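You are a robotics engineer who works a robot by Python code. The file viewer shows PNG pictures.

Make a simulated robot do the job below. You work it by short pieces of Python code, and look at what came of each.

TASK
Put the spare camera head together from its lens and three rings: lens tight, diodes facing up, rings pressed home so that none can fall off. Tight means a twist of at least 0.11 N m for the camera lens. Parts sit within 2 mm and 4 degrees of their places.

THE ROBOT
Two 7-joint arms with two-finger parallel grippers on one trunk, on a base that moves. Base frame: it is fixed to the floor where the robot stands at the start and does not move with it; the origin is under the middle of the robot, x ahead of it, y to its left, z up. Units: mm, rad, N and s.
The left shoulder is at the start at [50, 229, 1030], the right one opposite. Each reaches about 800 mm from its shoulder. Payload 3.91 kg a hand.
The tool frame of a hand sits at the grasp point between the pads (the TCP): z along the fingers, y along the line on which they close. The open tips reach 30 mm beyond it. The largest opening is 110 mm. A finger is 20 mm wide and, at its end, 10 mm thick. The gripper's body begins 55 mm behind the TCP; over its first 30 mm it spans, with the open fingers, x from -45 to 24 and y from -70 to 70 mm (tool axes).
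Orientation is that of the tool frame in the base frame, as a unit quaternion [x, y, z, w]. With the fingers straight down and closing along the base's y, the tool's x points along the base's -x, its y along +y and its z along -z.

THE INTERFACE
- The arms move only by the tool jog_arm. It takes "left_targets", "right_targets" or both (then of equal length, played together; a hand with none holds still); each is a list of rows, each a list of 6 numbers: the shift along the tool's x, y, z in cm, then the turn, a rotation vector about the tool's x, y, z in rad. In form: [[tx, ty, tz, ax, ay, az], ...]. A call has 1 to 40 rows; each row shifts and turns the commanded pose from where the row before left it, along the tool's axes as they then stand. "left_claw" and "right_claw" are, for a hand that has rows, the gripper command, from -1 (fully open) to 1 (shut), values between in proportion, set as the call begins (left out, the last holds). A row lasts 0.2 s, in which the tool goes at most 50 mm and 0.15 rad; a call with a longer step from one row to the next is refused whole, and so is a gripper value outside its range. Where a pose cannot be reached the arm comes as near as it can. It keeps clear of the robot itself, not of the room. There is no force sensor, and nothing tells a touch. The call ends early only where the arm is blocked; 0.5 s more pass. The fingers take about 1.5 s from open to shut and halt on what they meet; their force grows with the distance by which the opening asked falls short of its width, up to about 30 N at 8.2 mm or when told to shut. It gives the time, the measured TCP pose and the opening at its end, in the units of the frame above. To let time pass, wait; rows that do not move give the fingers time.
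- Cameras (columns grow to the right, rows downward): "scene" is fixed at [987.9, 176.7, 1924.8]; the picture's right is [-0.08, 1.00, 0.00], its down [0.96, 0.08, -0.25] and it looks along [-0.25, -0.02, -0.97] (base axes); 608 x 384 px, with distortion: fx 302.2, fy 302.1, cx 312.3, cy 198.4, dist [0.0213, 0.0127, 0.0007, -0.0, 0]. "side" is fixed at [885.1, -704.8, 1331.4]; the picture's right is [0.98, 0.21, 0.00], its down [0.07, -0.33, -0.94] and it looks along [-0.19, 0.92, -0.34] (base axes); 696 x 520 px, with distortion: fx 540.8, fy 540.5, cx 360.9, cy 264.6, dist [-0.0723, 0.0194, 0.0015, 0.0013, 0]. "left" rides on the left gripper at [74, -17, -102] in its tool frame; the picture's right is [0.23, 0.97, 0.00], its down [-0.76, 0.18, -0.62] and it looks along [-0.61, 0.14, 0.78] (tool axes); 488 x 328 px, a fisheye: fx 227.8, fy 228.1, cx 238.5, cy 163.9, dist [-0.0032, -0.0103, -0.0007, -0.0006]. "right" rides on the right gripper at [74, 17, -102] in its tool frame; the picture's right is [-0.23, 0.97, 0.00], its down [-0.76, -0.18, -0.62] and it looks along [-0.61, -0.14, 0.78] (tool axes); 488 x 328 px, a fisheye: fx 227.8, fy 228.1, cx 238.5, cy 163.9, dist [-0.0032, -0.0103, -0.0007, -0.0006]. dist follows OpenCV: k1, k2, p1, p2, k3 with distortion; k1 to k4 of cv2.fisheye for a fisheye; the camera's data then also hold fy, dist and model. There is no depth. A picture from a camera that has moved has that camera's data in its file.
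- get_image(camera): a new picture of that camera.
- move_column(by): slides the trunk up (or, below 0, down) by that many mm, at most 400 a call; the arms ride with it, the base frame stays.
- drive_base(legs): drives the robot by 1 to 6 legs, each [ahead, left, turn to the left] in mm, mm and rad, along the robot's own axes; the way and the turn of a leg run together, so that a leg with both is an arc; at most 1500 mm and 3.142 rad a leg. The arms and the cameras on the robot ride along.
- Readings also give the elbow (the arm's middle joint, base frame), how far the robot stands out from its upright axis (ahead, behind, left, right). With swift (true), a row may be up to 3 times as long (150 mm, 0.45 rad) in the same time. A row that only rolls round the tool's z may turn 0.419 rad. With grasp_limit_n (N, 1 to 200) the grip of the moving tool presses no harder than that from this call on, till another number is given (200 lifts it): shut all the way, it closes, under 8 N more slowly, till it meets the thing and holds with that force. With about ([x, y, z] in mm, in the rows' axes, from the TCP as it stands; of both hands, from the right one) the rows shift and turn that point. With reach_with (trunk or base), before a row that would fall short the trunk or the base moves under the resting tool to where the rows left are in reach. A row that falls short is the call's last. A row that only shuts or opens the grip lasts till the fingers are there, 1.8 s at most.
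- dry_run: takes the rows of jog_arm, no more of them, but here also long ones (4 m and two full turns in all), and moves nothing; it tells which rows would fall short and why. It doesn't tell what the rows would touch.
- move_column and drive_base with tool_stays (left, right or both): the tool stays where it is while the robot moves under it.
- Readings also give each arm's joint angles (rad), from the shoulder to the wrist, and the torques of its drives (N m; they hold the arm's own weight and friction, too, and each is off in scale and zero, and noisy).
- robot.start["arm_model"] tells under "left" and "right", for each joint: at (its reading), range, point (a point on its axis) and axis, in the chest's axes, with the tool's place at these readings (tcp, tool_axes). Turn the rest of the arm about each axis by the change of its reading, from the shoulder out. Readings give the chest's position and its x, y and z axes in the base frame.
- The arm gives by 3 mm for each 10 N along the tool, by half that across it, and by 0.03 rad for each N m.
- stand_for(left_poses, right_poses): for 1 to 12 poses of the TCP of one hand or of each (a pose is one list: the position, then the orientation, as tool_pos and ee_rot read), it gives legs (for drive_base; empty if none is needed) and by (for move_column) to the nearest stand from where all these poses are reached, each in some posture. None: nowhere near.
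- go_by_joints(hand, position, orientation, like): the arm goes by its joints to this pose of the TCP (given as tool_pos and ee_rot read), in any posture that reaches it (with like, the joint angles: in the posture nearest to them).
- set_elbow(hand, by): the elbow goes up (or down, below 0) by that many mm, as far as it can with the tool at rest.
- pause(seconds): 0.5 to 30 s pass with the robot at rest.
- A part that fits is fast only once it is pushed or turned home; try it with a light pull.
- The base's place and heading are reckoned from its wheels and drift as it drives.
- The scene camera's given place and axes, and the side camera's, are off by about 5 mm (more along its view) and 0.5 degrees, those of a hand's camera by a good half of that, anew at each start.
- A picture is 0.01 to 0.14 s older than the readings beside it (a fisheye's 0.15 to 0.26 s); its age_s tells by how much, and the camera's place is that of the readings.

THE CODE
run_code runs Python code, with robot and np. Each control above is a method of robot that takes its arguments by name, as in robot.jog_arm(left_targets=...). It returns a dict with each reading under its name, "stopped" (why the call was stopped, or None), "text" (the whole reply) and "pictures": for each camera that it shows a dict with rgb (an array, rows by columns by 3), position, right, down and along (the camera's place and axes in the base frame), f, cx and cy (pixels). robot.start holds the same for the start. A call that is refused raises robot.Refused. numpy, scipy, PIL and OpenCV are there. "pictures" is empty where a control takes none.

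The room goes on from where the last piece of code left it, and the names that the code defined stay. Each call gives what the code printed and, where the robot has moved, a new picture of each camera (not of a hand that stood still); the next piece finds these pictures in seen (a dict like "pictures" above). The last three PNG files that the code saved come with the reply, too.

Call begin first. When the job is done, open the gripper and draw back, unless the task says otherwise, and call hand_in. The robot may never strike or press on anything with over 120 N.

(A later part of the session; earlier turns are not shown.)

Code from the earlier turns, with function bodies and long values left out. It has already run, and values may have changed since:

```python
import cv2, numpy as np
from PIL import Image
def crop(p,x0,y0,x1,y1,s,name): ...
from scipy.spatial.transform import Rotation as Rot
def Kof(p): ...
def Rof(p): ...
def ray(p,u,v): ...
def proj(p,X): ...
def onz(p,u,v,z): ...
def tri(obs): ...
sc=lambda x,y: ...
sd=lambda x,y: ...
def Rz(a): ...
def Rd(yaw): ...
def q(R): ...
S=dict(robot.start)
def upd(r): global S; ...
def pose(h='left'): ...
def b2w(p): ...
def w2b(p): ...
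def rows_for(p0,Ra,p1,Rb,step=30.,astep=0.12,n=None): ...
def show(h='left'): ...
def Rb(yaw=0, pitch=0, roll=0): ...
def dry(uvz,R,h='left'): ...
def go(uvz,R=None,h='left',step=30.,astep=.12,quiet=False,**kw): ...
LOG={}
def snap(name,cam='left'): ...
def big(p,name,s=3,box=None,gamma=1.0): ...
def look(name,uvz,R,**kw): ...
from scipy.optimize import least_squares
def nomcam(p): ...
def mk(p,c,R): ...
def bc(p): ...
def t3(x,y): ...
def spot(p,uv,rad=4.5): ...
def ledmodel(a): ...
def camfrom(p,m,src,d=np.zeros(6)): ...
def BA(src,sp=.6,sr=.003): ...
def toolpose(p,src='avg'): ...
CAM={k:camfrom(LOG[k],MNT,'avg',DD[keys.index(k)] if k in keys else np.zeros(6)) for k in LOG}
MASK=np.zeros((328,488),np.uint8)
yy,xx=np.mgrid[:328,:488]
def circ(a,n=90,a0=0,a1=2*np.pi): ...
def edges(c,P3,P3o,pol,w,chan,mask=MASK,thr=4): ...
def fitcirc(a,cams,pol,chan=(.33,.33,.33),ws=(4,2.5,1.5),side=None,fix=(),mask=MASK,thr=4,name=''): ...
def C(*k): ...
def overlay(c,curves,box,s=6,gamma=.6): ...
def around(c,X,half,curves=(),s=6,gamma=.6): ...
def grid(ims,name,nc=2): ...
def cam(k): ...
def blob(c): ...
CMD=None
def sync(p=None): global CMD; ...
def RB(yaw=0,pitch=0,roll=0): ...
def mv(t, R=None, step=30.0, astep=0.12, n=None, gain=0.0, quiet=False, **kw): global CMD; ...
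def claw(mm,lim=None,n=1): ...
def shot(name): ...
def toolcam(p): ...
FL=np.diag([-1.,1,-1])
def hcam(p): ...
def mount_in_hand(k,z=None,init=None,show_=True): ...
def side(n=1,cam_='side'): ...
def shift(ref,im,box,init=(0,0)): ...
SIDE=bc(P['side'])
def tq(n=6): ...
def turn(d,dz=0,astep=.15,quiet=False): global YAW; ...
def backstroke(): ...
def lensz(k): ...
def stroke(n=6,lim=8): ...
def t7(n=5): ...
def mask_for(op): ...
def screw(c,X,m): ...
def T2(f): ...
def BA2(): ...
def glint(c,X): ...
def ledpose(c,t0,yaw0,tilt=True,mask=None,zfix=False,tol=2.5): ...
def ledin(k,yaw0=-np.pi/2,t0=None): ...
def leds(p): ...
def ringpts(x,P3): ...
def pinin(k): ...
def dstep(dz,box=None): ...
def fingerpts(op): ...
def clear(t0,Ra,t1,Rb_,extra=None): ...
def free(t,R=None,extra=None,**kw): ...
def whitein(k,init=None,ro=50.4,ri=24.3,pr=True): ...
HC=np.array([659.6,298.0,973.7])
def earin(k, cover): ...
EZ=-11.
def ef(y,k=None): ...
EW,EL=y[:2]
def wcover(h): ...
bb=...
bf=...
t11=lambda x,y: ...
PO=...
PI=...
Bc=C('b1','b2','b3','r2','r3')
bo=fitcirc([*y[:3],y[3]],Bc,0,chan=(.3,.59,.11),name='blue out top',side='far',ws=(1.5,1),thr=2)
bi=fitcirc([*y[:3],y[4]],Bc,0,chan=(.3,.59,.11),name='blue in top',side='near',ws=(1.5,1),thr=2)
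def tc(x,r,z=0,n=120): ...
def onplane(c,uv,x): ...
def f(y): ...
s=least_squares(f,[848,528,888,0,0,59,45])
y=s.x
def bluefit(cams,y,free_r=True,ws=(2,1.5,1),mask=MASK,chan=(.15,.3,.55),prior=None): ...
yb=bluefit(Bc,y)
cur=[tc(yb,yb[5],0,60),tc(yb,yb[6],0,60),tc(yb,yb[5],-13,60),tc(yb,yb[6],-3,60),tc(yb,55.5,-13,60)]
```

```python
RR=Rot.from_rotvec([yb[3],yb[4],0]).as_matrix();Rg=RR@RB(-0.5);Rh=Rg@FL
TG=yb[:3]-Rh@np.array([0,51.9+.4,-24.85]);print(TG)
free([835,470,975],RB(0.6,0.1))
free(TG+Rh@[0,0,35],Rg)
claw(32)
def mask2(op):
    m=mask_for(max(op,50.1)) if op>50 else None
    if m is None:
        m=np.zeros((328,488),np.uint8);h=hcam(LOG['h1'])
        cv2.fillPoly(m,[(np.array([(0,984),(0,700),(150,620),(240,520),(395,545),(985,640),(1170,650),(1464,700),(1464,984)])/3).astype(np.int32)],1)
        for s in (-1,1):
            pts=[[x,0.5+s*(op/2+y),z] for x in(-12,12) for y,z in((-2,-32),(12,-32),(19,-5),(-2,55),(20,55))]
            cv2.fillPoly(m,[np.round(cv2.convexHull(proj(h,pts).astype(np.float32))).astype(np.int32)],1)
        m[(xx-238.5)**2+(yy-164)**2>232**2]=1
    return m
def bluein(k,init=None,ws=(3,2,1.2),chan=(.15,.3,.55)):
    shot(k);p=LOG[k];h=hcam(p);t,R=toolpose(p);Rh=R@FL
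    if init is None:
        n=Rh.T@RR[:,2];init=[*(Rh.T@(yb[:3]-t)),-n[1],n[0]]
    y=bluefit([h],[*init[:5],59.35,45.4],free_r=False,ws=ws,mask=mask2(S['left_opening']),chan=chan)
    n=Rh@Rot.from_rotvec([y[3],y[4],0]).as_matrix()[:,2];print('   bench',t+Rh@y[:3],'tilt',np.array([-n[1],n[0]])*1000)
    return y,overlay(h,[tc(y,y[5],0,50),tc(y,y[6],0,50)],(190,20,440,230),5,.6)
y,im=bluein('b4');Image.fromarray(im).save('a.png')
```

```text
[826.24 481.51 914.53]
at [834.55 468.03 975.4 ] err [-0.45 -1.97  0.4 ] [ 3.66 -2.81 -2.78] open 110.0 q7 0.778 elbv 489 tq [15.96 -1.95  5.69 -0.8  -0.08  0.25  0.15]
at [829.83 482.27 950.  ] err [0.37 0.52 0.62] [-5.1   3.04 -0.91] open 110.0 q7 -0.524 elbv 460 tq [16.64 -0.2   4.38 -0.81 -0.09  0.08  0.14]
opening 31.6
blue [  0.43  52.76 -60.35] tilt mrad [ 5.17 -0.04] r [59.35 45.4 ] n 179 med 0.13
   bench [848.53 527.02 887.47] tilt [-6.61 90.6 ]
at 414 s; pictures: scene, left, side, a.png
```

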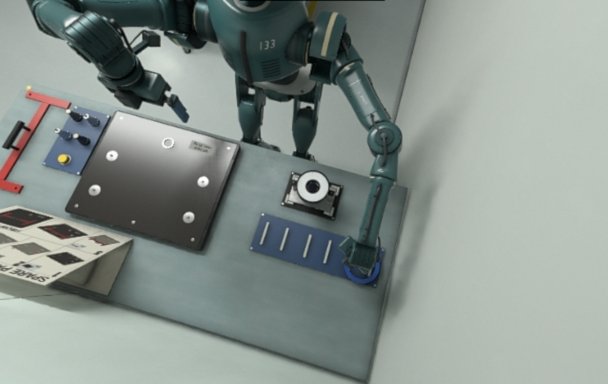

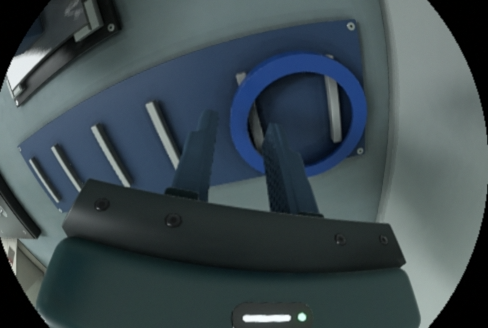

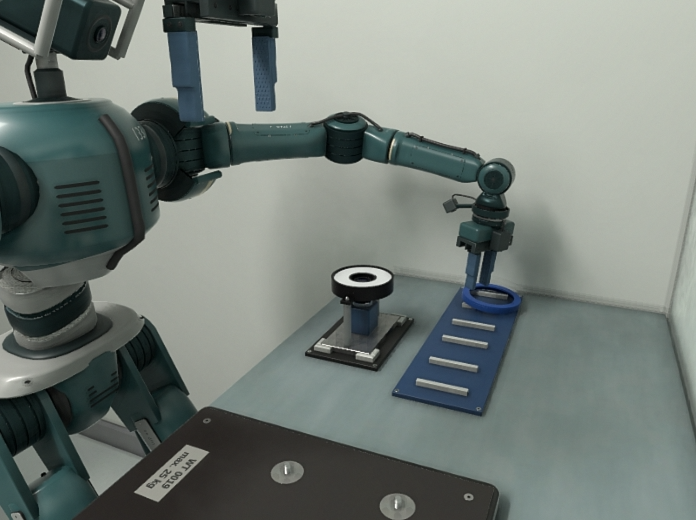

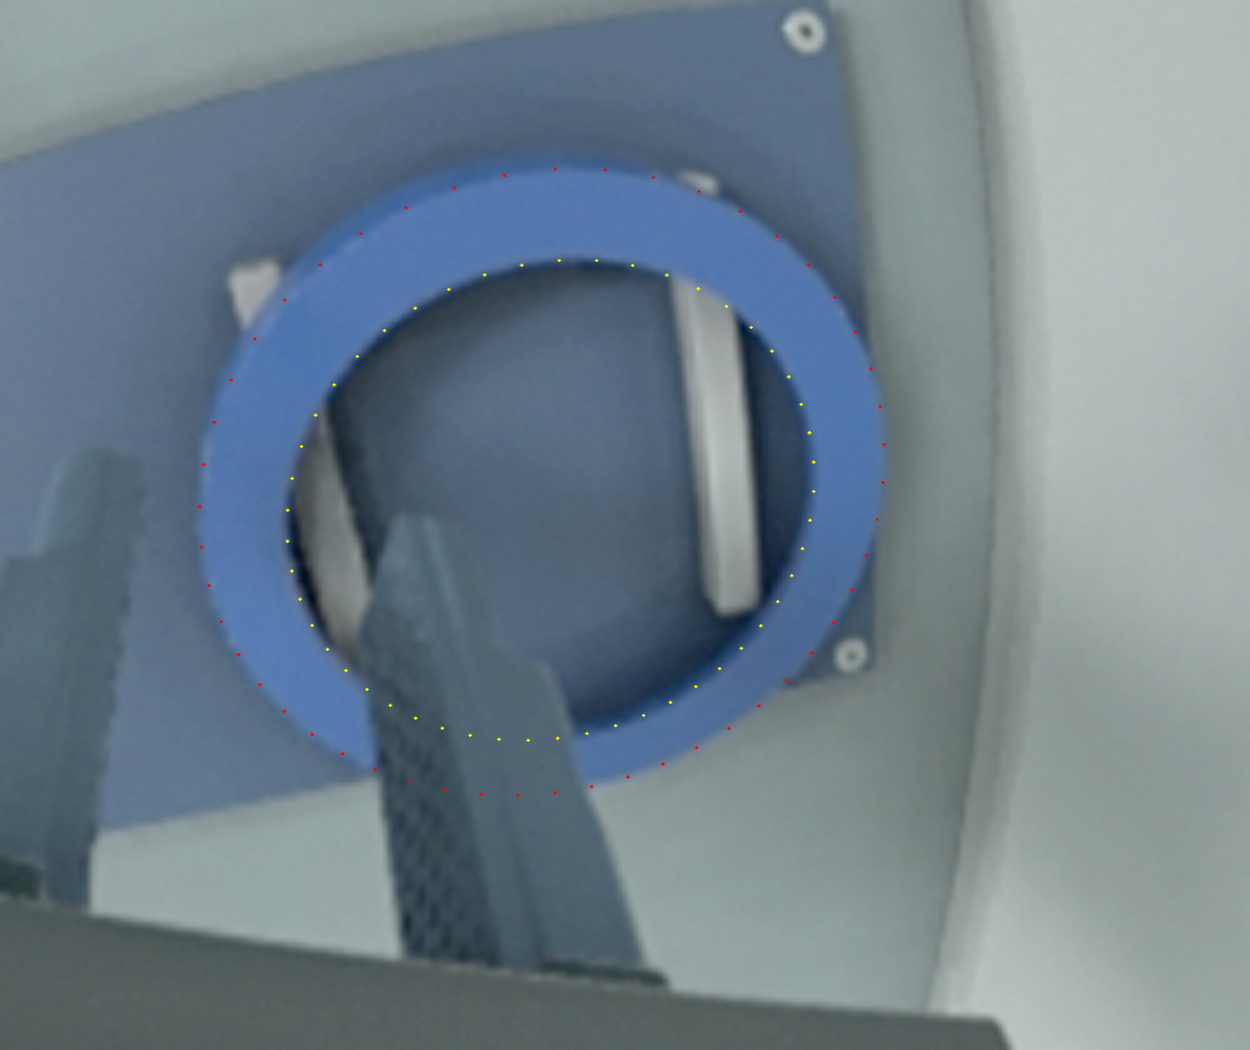

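```python
def hmove(d,**kw): return mv(CMD[0]+CMD[1]@FL@np.array(d,float),**kw)
hmove([y[0],y[1]-52.3,y[2]+32],step=7)
y,im=bluein('b5',[0,52.3,-32,y[3],y[4]])
hmove([y[0],y[1]-52.3,y[2]+24.7],step=3)
y,im=bluein('b5',[0,52.3,-24.7,y[3],y[4]])
if abs(y[2]+24.7)>.7:
    hmove([0,0,y[2]+24.7]);y,im=bluein('b5',[0,52.3,-24.7,y[3],y[4]])
claw(20);claw(0,lim=22)
y,im2=bluein('b6',y);grid([im,im2],'a.png')
```

```text
at [827.61 482.13 920.8 ] err [ 0.05  0.23 -0.54] [-3.36 -0.15 -0.52] open 31.6 q7 -0.524 elbv 457 tq [16.55 -0.66  4.46 -1.28  0.    0.08  0.06]
blue [ -0.13  52.5  -31.34] tilt mrad [ 6.58 -3.42] r [59.35 45.4 ] n 181 med 0.21
   bench [848.86 527.71 887.12] tilt [-6.31 86.48]
at [826.96 482.31 915.  ] err [0.03 0.22 0.27] [-3.36 -0.15 -0.52] open 31.6 q7 -0.529 elbv 457 tq [16.91 -0.46  4.31 -1.13 -0.03  0.05  0.11]
blue [ -0.7   52.2  -24.54] tilt mrad [ 6.06 -4.47] r [59.35 45.4 ] n 178 med 0.16
   bench [848.75 527.83 887.81] tilt [-7.74 86.71]
opening 19.4
opening 13.2
blue [ -0.75  52.48 -24.91] tilt mrad [ 7.41 -5.91] r [59.35 45.4 ] n 142 med 0.18
   bench [848.92 528.08 887.44] tilt [-7.47 84.68]
at 419 s; pictures: scene, left, side
```

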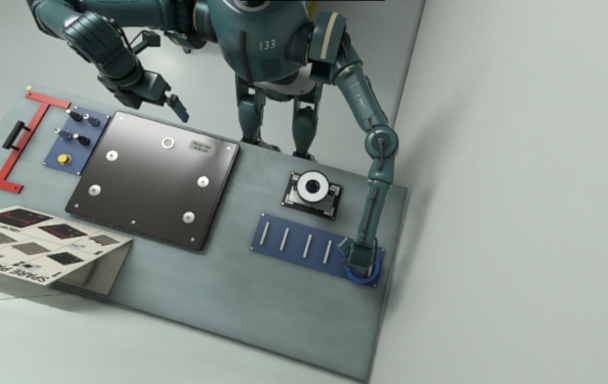

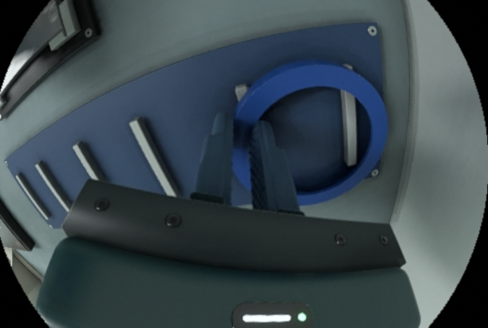

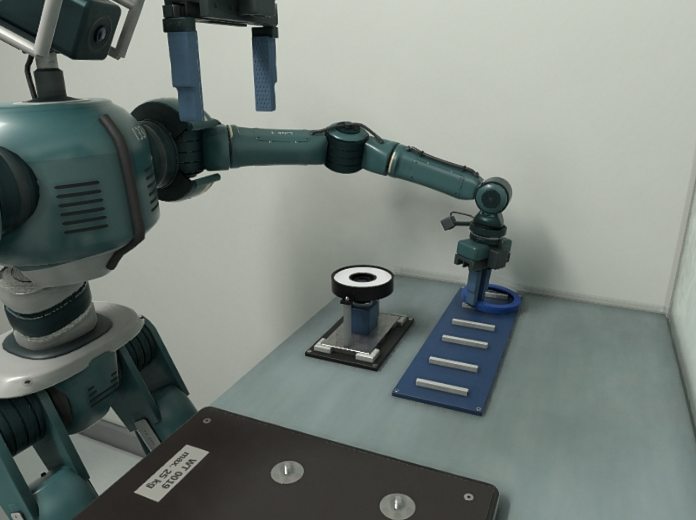

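```python
hmove([0,0,18],step=4)
y,im=bluein('b7',y)
upd(robot.pause(seconds=4))
y,im=bluein('b7',y)
mv([825,440,975],RB(-0.5),step=12,astep=.03,gain=.4)
y,im=bluein('b8',y);Image.fromarray(im).save('a.png')
```

```text
at [828.69 482.35 932.9 ] err [0.09 0.11 0.25] [-3.36 -0.15 -0.52] open 13.1 q7 -0.525 elbv 459 tq [17.82  0.16  4.37 -0.86 -0.11 -0.07  0.15]
blue [ -0.86  52.2  -24.68] tilt mrad [11.09  2.4 ] r [59.35 45.4 ] n 140 med 0.23
   bench [850.4  527.7  906.11] tilt [ 0.02 90.56]
blue [ -0.67  52.52 -25.08] tilt mrad [13.82 -2.48] r [59.35 45.4 ] n 138 med 0.22
   bench [850.67 527.89 905.58] tilt [ 0.09 85.07]
at [824.21 442.06 975.8 ] err [-0.79  2.06  0.8 ] [ 0.3   1.98 -2.33] open 13.1 q7 -0.3 elbv 476 tq [16.13 -2.19  5.97 -1.14  0.04  0.07  0.05]
blue [ -0.8   52.63 -25.14] tilt mrad [ 6.47 -1.75] r [59.35 45.4 ] n 142 med 0.31
   bench [849.3  487.75 950.84] tilt [ 5.23 -3.03]
at 428 s; pictures: scene, left, side, a.png
```

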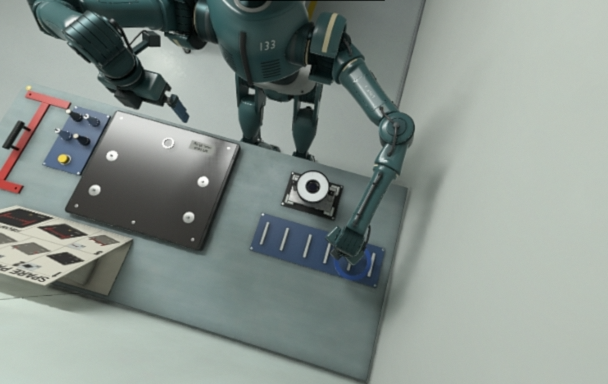

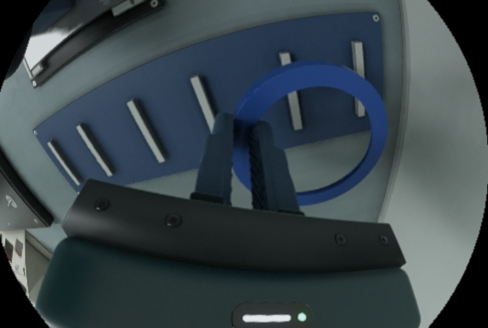

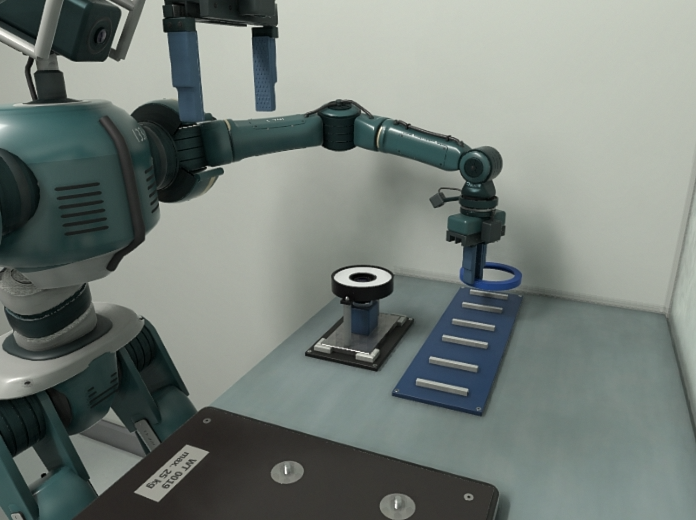

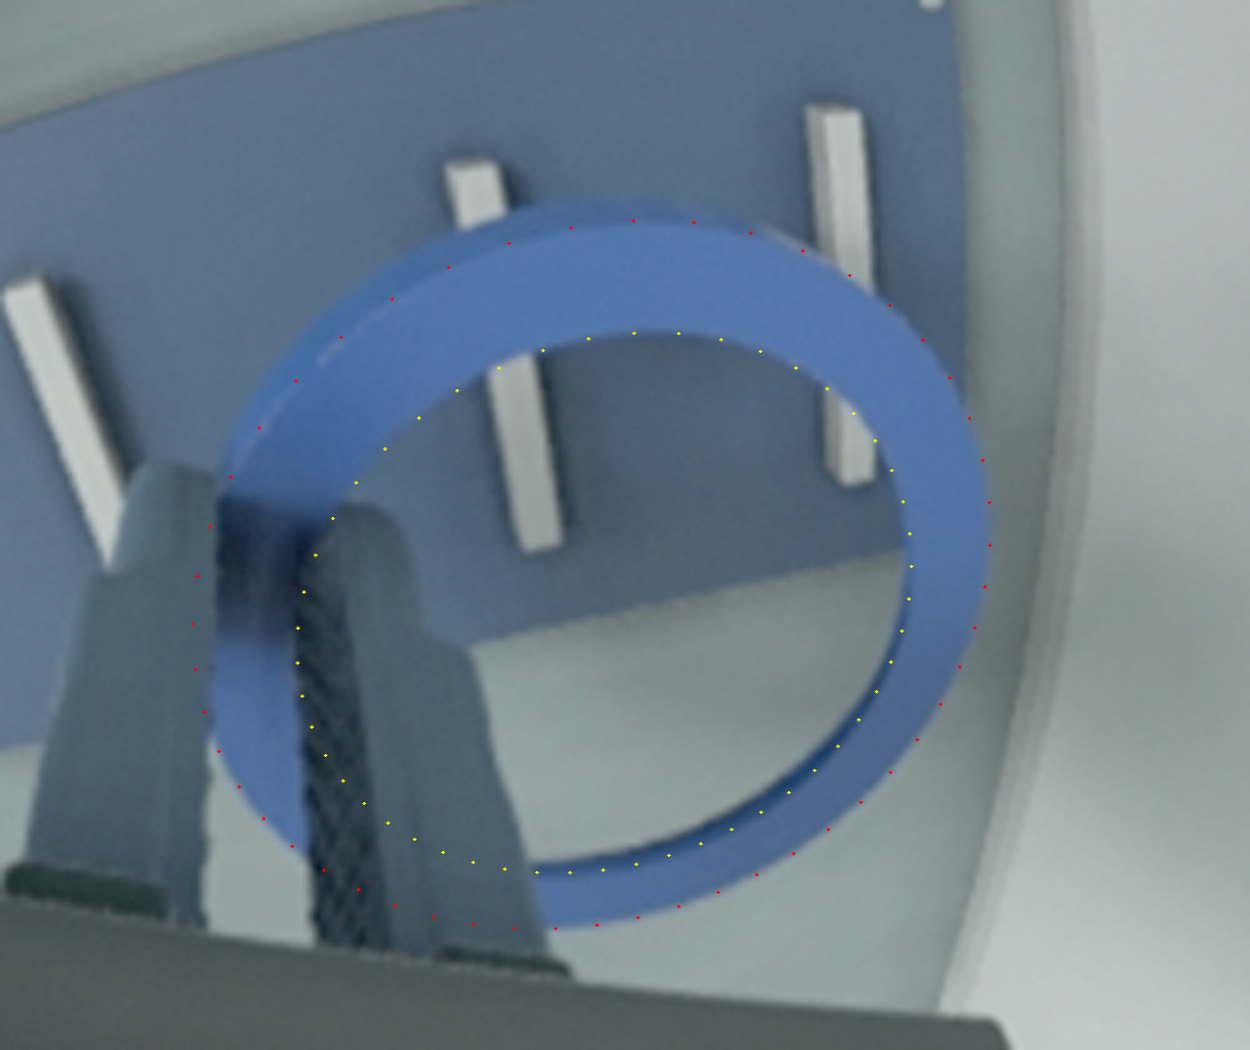

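```python
YB=y.copy()
BLUE=np.array([[60*np.cos(a),52.5+60*np.sin(a),39] for a in np.arange(16)*np.pi/8])
mv([815,425,1060],step=15,gain=.3)
free([740,440,1060],RB(np.pi/2),extra=BLUE,step=15,astep=.1)
def bluesil(h,y,mask,ws=(2,1.2,1),fitdims=False,dims=(59.3,45.4,13,3.2)):
    y=np.array([*y[:5],*dims],float)
    def cur(y): return [(tc(y,y[5]),'far',1),(tc(y,y[5],-y[7]),'near',1),(tc(y,y[6]),'near',-1),(tc(y,y[6],-y[8]),'far',-1)]
    for w in ws:
        E=[]
        for P3,sd,sg in cur(y):
            ctr=P3.mean(0);rad=(P3-ctr)/np.linalg.norm(P3-ctr,axis=1)[:,None];v=h['position']-P3;fac=(v*rad).sum(1)/np.linalg.norm(v,axis=1)
            e,n,ok=edges(h,P3,P3+sg*rad,1,w,(.3,.59,.11),mask,3);ok&=(fac<-.03) if sd=='far' else (fac>.03);E.append((e,n,ok))
        def f(z):
            z=np.r_[z,y[len(z):]];return np.concatenate([((proj(h,c[0])-e)*n).sum(1)[ok] for c,(e,n,ok) in zip(cur(z),E)]+[(z[5:]-dims)/[1,1,5,5]])
        s=least_squares(f,y if fitdims else y[:5],loss='cauchy',f_scale=.2);y[:len(s.x)]=s.x
    print('blue sil',y[:3],y[3:5]*1000,y[5:],'n',[int(e[2].sum()) for e in E],'med',np.median(abs(s.fun)).round(2));return y,[c[0][::2] for c in cur(y)]
y,im=bluein('b9',YB)
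h=hcam(LOG['b9']);m=mask2(13.2)
y1,cu=bluesil(h,YB,m);y2,cu=bluesil(h,YB,m,fitdims=True)
Image.fromarray(overlay(h,cu,(190,20,440,230),5,.6)).save('a.png')
sd_=snap('s2','side');t,R=toolpose(LOG['b9']);uv=proj(SIDE,t+R@FL@y[:3])[0].astype(int);big(sd_,'b.png',12,(uv[0]-45,uv[1]-35,uv[0]+45,uv[1]+25),.8)
```

```text
at [ 815.19  425.13 1058.3 ] err [ 0.19  0.13 -1.7 ] [ 1.86 -1.09 -1.4 ] open 13.1 q7 -0.239 elbv 486 tq [15.48 -3.3   5.99 -1.15  0.02  0.12  0.06]
at [ 739.47  438.76 1059.6 ] err [-0.53 -1.24 -0.4 ] [-1.27 -1.55  4.6 ] open 13.1 q7 1.948 elbv 528 tq [12.49 -3.92  6.65 -0.52 -0.08  0.14  0.11]
blue [ -0.47  53.7  -26.85] tilt mrad [ 15.69 -14.8 ] r [59.35 45.4 ] n 133 med 0.18
   bench [ 685.59  438.72 1033.08] tilt [15.21 15.06]
blue sil [ -0.64  53.13 -26.34] [16.22 -6.07] [59.3 45.4 13.   3.2] n [48, 18, 30, 37] med 0.2
blue sil [ -0.44  52.62 -25.03] [2.3  3.49] [59.25 46.07 13.22  2.95] n [50, 18, 29, 27] med 0.07
at 434 s; pictures: scene, left, side, a.png, b.png
```

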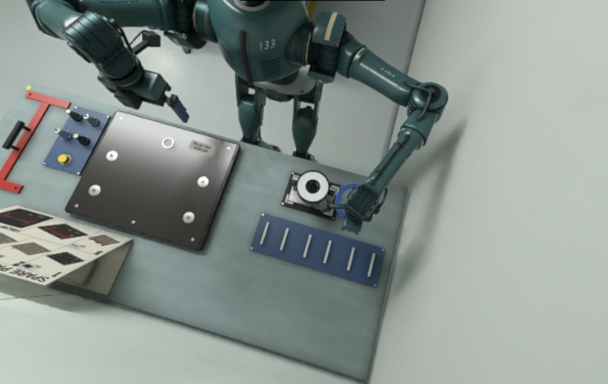

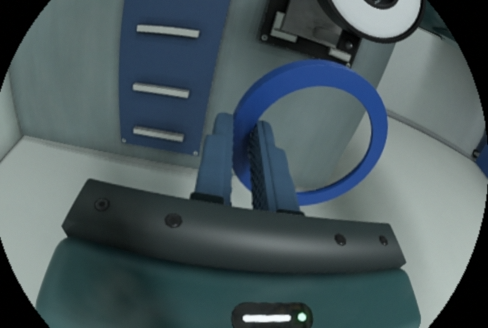

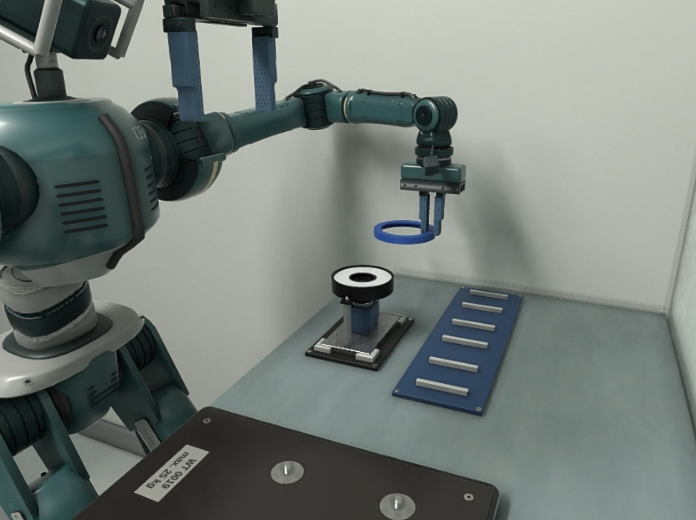

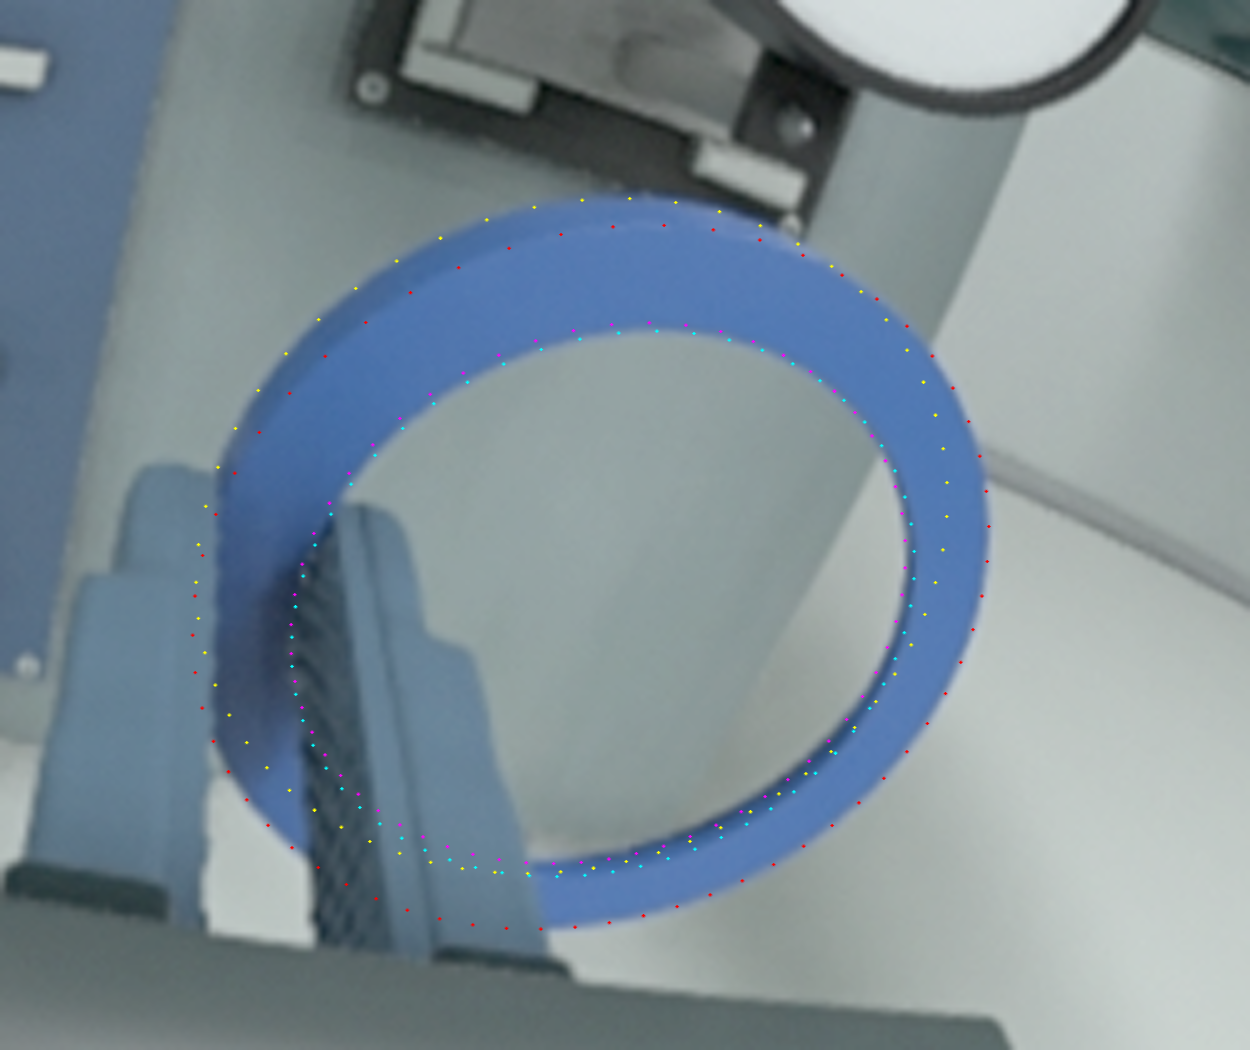

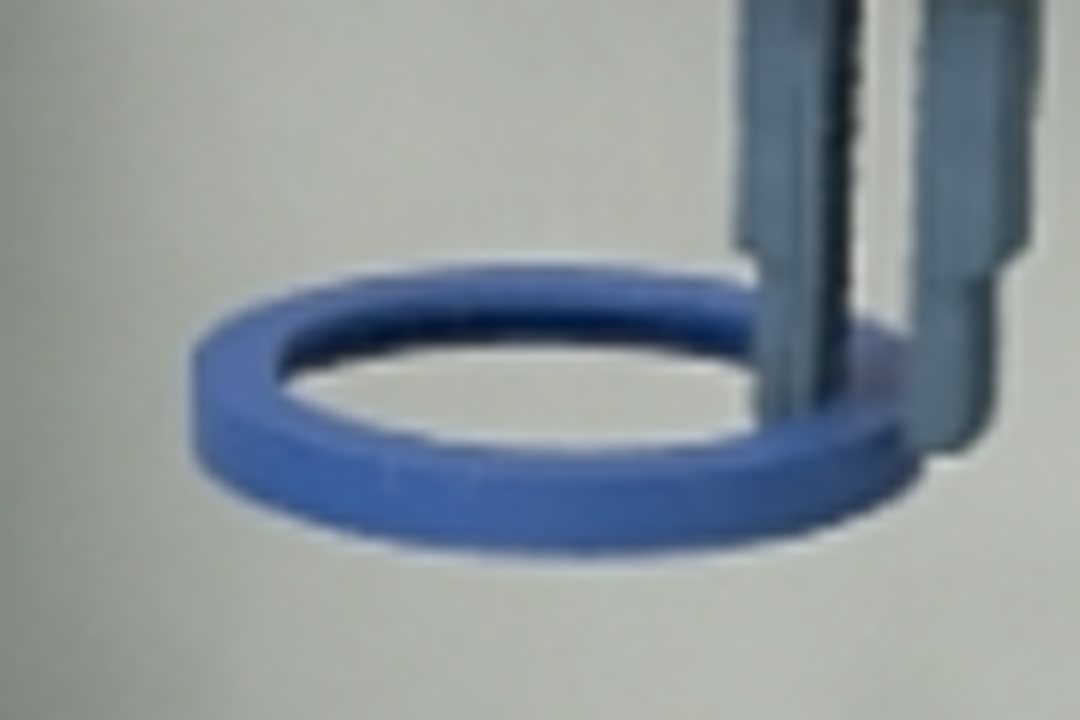

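```python
YB=y2.copy();DIMS=tuple(y2[5:])
free([712.1,298.3,1060],RB(np.pi/2),extra=BLUE,step=15)
mv([712.1,298.3,1040],step=7,gain=.3)
def bcover(h,y=None):
    y=YB if y is None else y;m=np.zeros((328,488),np.uint8)
    for z in (0,-4,-9,-13.2):
        a=np.zeros_like(m);cv2.fillPoly(a,[np.round(proj(h,tc(y,61,z))*8).astype(np.int32)],1,shift=3);cv2.fillPoly(a,[np.round(proj(h,tc(y,44.3 if z>-5 else 54,z))*8).astype(np.int32)],0,shift=3);m|=a
    return m
def ringin(k,cover):
    p=LOG[k];h=hcam(p);t,R=toolpose(p);Rh=R@FL;x0=Rh.T@(HC-t);Rr=Rh.T@Rz(0.001);m=mask2(S['left_opening'])|cover(h)
    def cc(z,r): P=circ([0,0,z,r],140);return P,P*[1,1,0]/r
    ln=lambda a,b,o:(np.linspace(a,b,14),np.tile(o,(14,1)))
    F=[(*ln([-EW,-72,EZ],[-EW,-60,EZ],[-1,0,0]),1,None),(*ln([EW,-72,EZ],[EW,-60,EZ],[1,0,0]),1,None),(*ln([-EW+2,-EL,EZ],[EW-2,-EL,EZ],[0,-1,0]),1,None),
       (*cc(8.9,54.85),1,'far'),(*cc(-15.6,54.75),1,'near'),(*cc(6.5,24.3),1,'near')]
    x=x0.copy()
    for w in (3,1.5):
        E=[]
        for P3,o,pol,sd in F:
            W=P3@Rr.T+x;O=o@Rr.T;e,n,ok=edges(h,W,W+O,pol,w,(.33,.33,.33),m,4)
            if sd: v=h['position']-W;fac=(v*O).sum(1)/np.linalg.norm(v,axis=1);ok&=(fac<-.05) if sd=='far' else (fac>.05)
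            E.append((P3,e,n,ok))
        def f(y): return np.concatenate([((proj(h,P3@Rr.T+y)-e)*n).sum(1)[ok] for P3,e,n,ok in E]+[[(y[2]-x0[2])/1.5]])
        s=least_squares(f,x,loss='cauchy',f_scale=.25);x=s.x
    print('light ring',x,'pred',x0,'n',[int(e[3].sum()) for e in E],'med',np.median(abs(s.fun)).round(2),[np.median(((proj(h,P3@Rr.T+x)-e)*n).sum(1)[ok]).round(2) if ok.any() else None for P3,e,n,ok in E])
    return x,[np.vstack([f_[0] for f_ in F[:3]])@Rr.T+x]+[f_[0][::3]@Rr.T+x for f_ in F[3:]]
shot('b10');xr,cur=ringin('b10',bcover)
Image.fromarray(overlay(hcam(LOG['b10']),cur,(190,20,440,230),5,.6)).save('a.png')
```

```text
at [ 711.83  297.75 1060.  ] err [-0.27 -0.55  0.  ] [ 1.55 -1.27  3.06] open 13.1 q7 2.382 elbv 498 tq [12.8  -2.45  6.7  -1.14  0.08  0.19  0.05]
at [ 712.12  299.34 1038.  ] err [ 0.02  1.04 -2.  ] [-0.62  0.51  1.83] open 13.1 q7 2.388 elbv 503 tq [12.99 -2.34  6.38 -0.61 -0.06  0.17  0.12]
light ring [ -0.76  52.71 -65.42] pred [ -0.49  52.26 -65.19] n [14, 0, 14, 38, 25, 48] med 0.12 [np.float64(-0.08), None, np.float64(-0.04), np.float64(0.0), np.float64(0.13), np.float64(-0.6)]
at 438 s; pictures: scene, left, side, a.png
```

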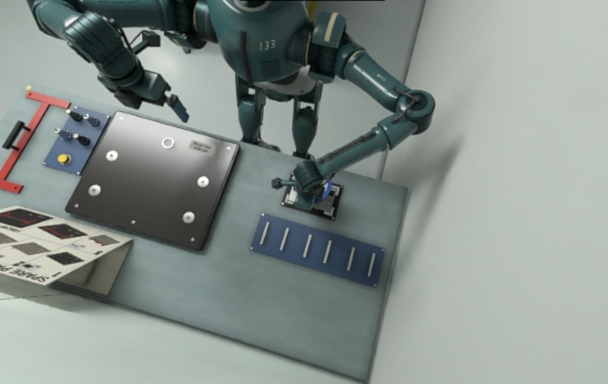

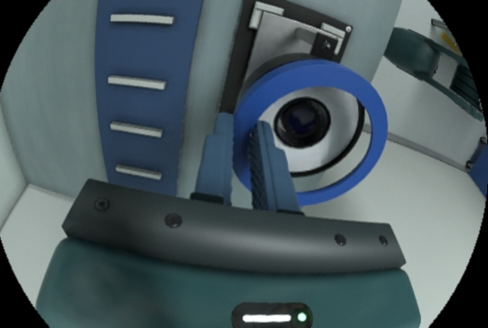

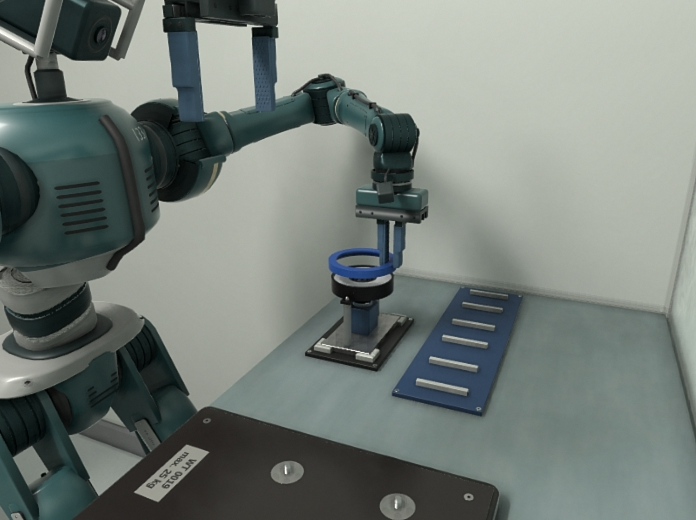

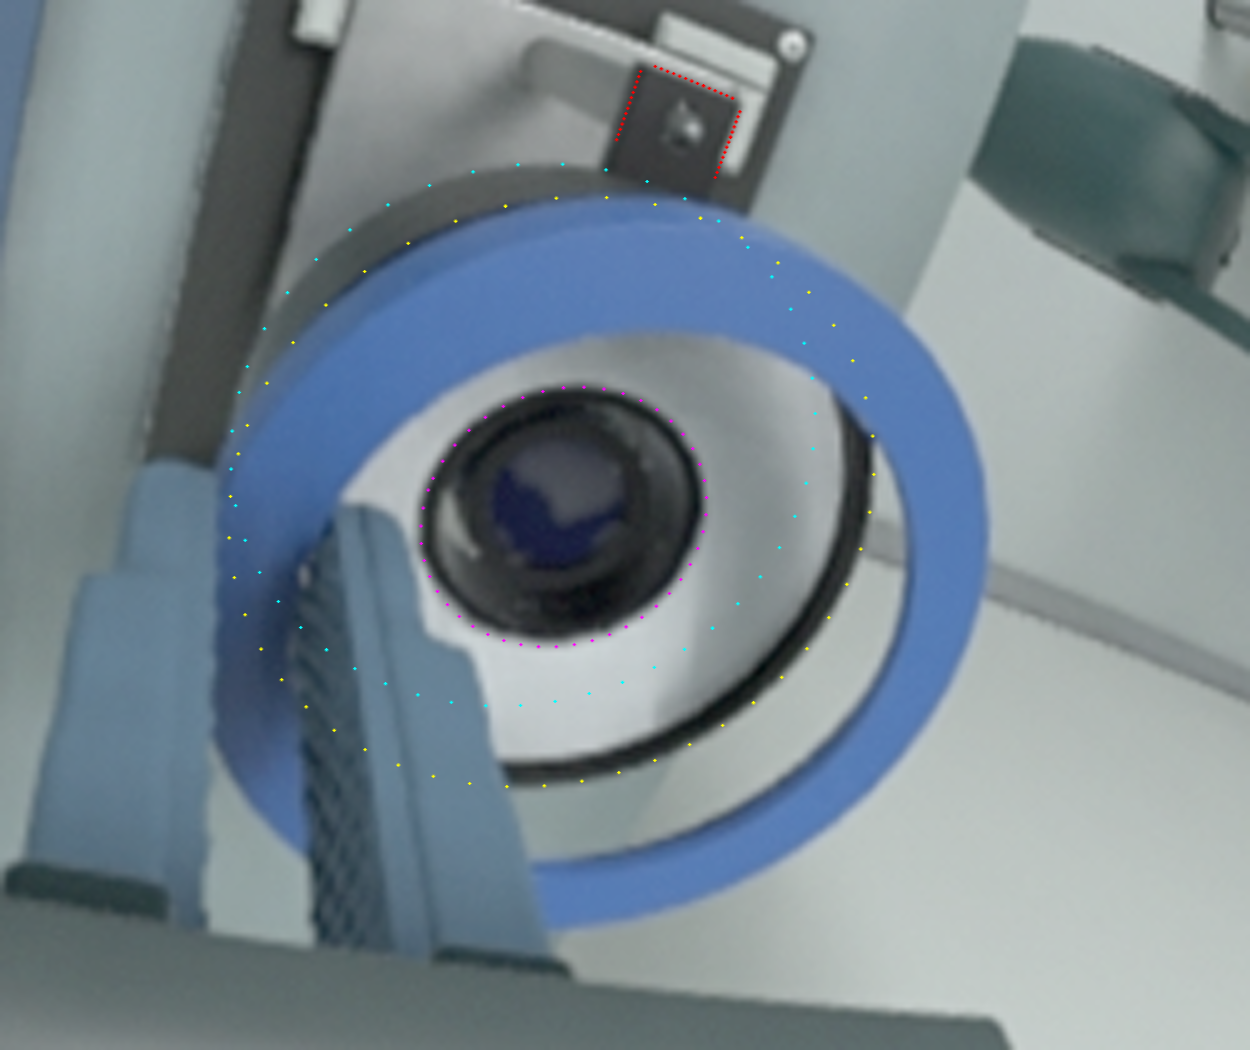

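```python
d=xr[:2]-YB[:2];hmove([d[0],d[1],-15],step=5)
shot('b11');xr,cur=ringin('b11',bcover);d=xr[:2]-YB[:2];print(d)
if np.linalg.norm(d)>.35:
    hmove([.8*d[0],.8*d[1],-.5]);shot('b11');xr,cur=ringin('b11',bcover);d=xr[:2]-YB[:2];print(d)
Image.fromarray(overlay(hcam(LOG['b11']),cur,(190,20,440,230),5,.6)).save('a.png')
im=side();big({'rgb':im.astype(np.uint8)},'b.png',13,(318,238,412,315),.6)
```

```text
at [ 712.91  297.46 1023.3 ] err [ 0.9  -0.84 -1.1 ] [-0.43  0.35  1.28] open 13.1 q7 2.393 elbv 502 tq [13.01 -3.14  6.42 -0.59 -0.07  0.18  0.15]
light ring [ -0.43  53.21 -50.77] pred [  0.41  53.4  -50.78] n [14, 1, 14, 29, 25, 44] med 0.17 [np.float64(0.09), np.float64(-1.46), np.float64(-0.05), np.float64(-0.08), np.float64(0.29), np.float64(-0.36)]
[0.01 0.59]
at [ 711.11  297.3  1023.1 ] err [-0.43 -1.01 -0.8 ] [-0.43  0.35  1.28] open 13.1 q7 2.396 elbv 503 tq [13.03 -2.19  6.4  -0.56 -0.05  0.18  0.13]
light ring [ -0.1   52.29 -49.75] pred [  0.74  51.78 -49.67] n [14, 0, 14, 30, 23, 44] med 0.18 [np.float64(0.11), None, np.float64(-0.02), np.float64(-0.1), np.float64(0.29), np.float64(-0.38)]
[ 0.34 -0.33]
at 441 s; pictures: scene, left, side, a.png, b.png
```

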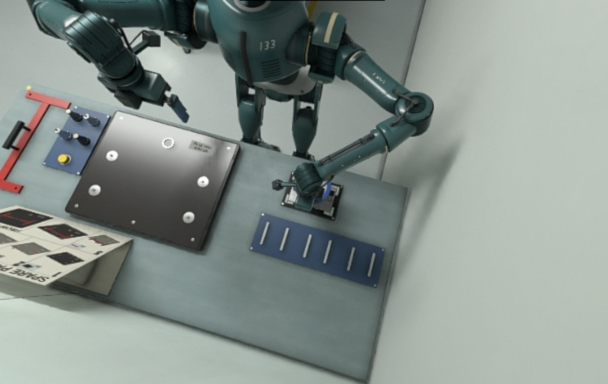

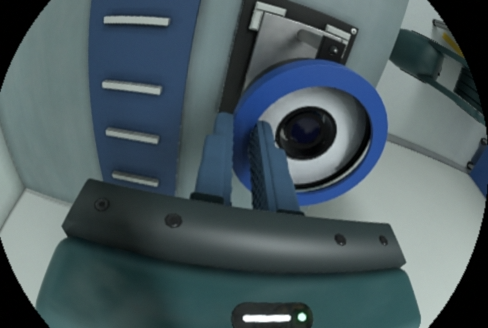

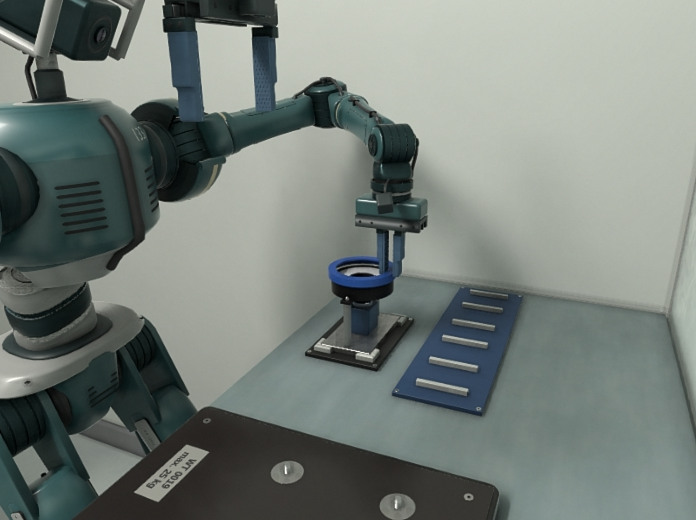

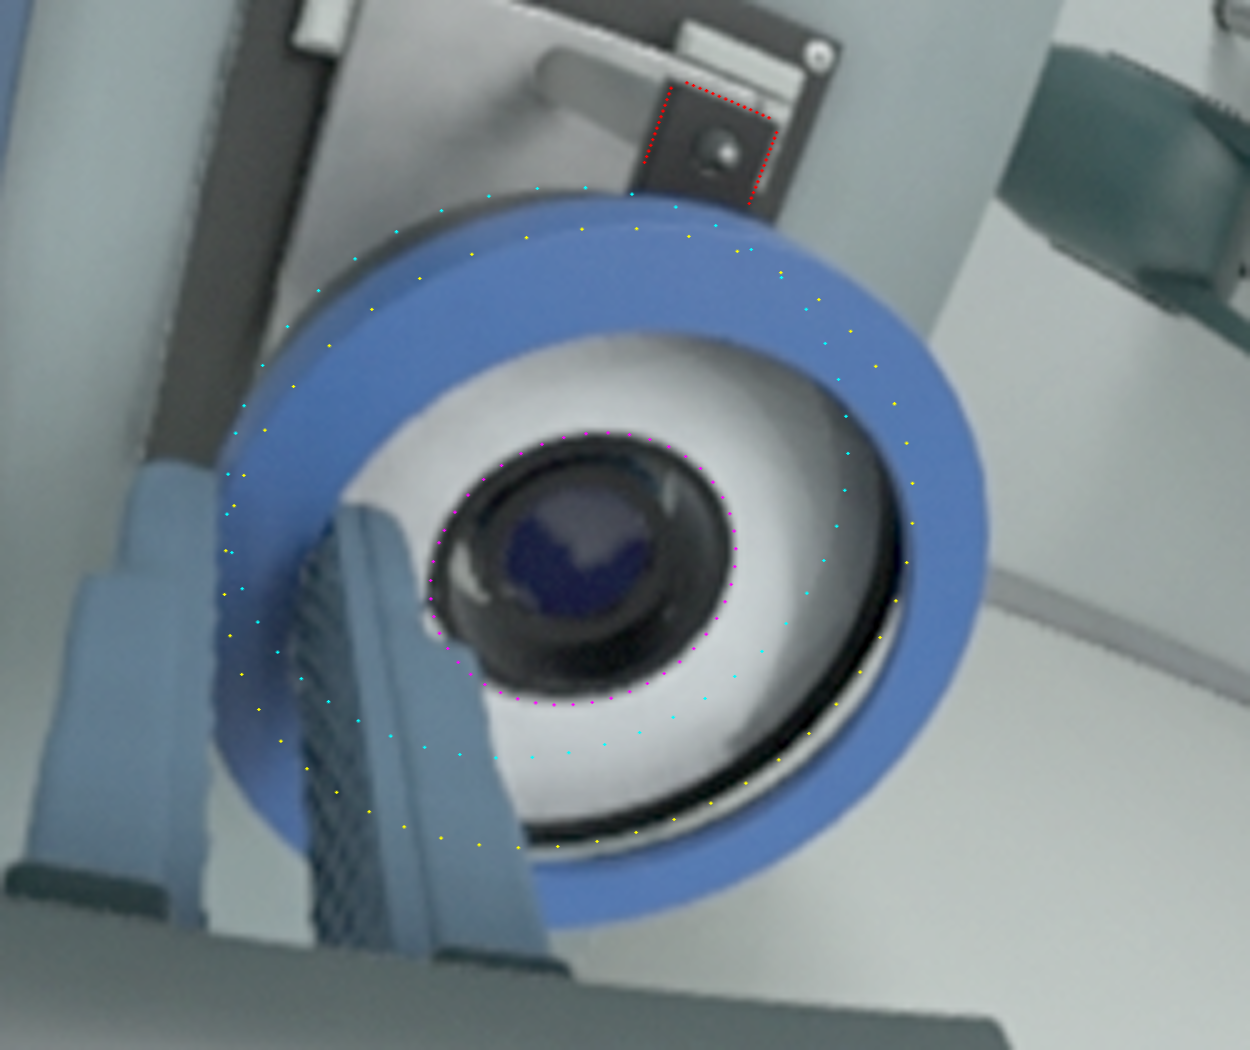

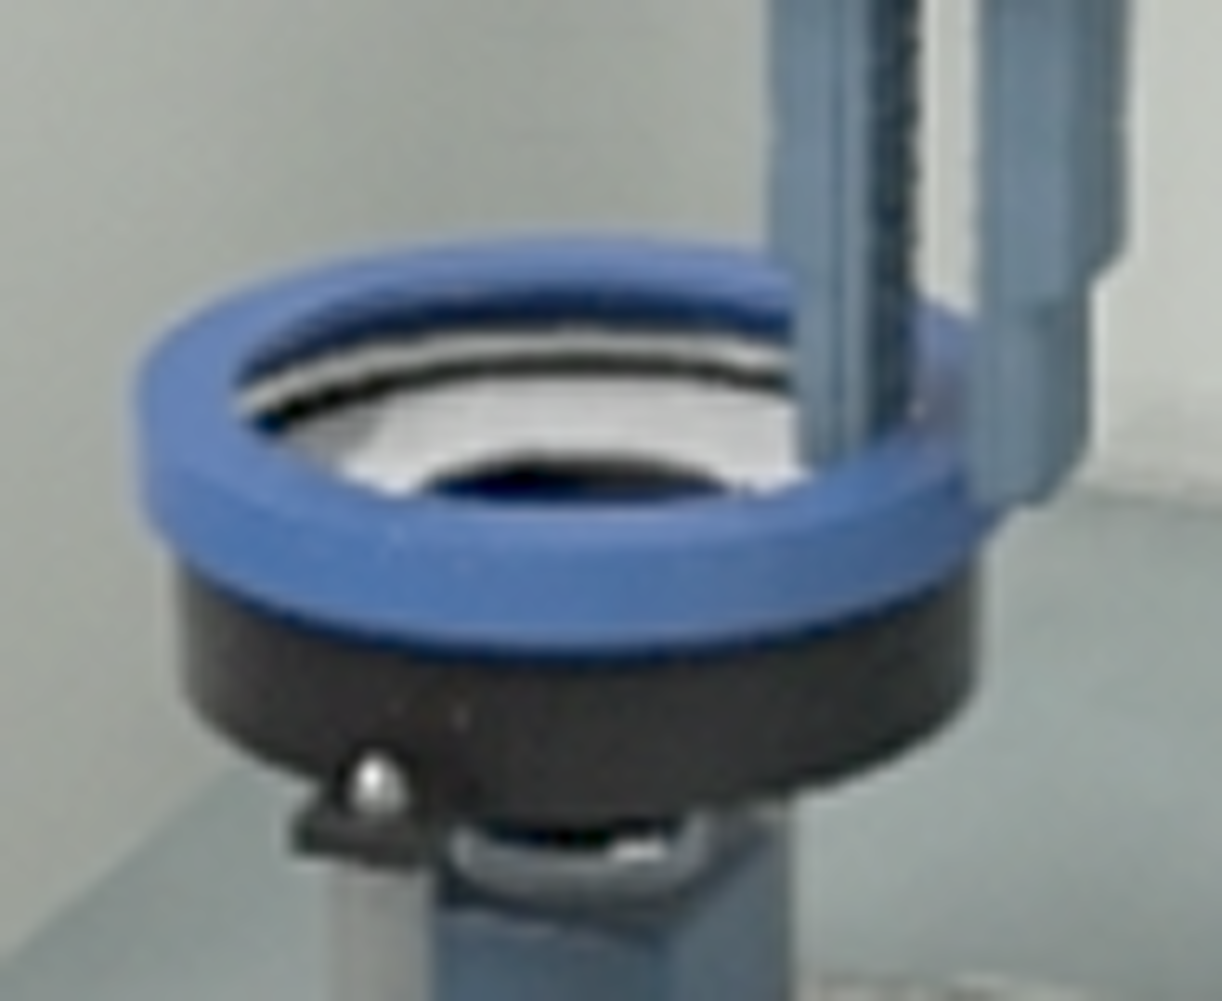

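```python
ref=side();z0=CMD[0][2];HB=(358,196,428,230);href=LOG['b11']['rgb'].astype(np.float32)
hmove([.15,-.1,0])
for dz in (-2,-1.5,-1.5,-1.5,-2,-2,-1.5):
    a=dstep(dz,(329,256,345,282));shot('b12');s=shift(href,LOG['b12']['rgb'].astype(np.float32),(376,105,396,150));print('      blue far edge shift px',s)
    if np.abs(s).max()>.8 or a/1.1-(CMD[0][2]-z0)>1.8: break
Image.fromarray(overlay(hcam(LOG['b12']),[],(190,20,440,230),5,.6)).save('a.png')
im=side();big({'rgb':im.astype(np.uint8)},'b.png',13,(318,238,412,315),.6)
```

```text
at [ 711.17  297.52 1023.  ] err [-0.48 -0.95 -0.9 ] [-0.43  0.35  1.28] open 13.1 q7 2.396 elbv 503 tq [13.37 -2.47  6.46 -0.73  0.01  0.12  0.1 ]
at [ 712.21  298.44 1021.  ] err [ 0.56 -0.02 -0.9 ] [-0.43  0.35  1.28] open 13.1 q7 2.396 elbv 504 tq [12.93 -3.15  6.36 -0.75 -0.07  0.19  0.12]
   cmd -2.0 hand dz -1.37 dxpx 0.06 part dz -1.00
      blue far edge shift px [0.01 0.12]
at [ 711.73  299.26 1020.5 ] err [0.09 0.8  0.1 ] [-0.43  0.35  1.28] open 13.1 q7 2.396 elbv 504 tq [12.97 -3.1   6.66 -0.97  0.04  0.06  0.14]
   cmd -3.5 hand dz -3.59 dxpx 0.10 part dz -3.15
      blue far edge shift px [-0.01  0.16]
at [ 712.24  298.76 1017.8 ] err [ 0.6   0.29 -1.1 ] [-0.43  0.35  1.28] open 13.1 q7 2.396 elbv 503 tq [12.93 -3.13  6.38 -0.77 -0.07  0.2   0.12]
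   cmd -5.0 hand dz -4.77 dxpx 0.20 part dz -4.48
      blue far edge shift px [-0.    0.18]
at [ 712.42  297.36 1017.1 ] err [ 0.78 -1.1  -0.3 ] [-0.43  0.35  1.28] open 13.1 q7 2.396 elbv 503 tq [12.99 -3.04  6.41 -0.73 -0.03  0.17  0.11]
   cmd -6.5 hand dz -7.00 dxpx 0.22 part dz -7.33
      blue far edge shift px [-0.03  0.27]
at [ 712.46  298.7  1014.9 ] err [ 0.82  0.23 -0.5 ] [-0.43  0.35  1.28] open 13.1 q7 2.398 elbv 505 tq [13.09 -2.94  6.38 -0.58 -0.03  0.18  0.13]
   cmd -8.5 hand dz -9.25 dxpx 0.21 part dz -8.94
      blue far edge shift px [-0.02  0.38]
at [ 711.65  299.66 1012.9 ] err [ 0.01  1.19 -0.5 ] [-0.43  0.35  1.28] open 13.1 q7 2.398 elbv 504 tq [13.09 -2.92  6.42 -0.57 -0.04  0.18  0.12]
   cmd -10.5 hand dz -11.78 dxpx 0.17 part dz -10.14
      blue far edge shift px [-0.02  0.46]
at [ 711.01  298.3  1011.  ] err [-0.63 -0.16 -0.9 ] [-0.43  0.35  1.28] open 13.1 q7 2.398 elbv 502 tq [13.06 -2.81  6.4  -0.64 -0.06  0.18  0.13]
   cmd -12.0 hand dz -13.34 dxpx 0.12 part dz -7.25
      blue far edge shift px [-0.02  0.56]
at 448 s; pictures: scene, left, side, a.png, b.png
```

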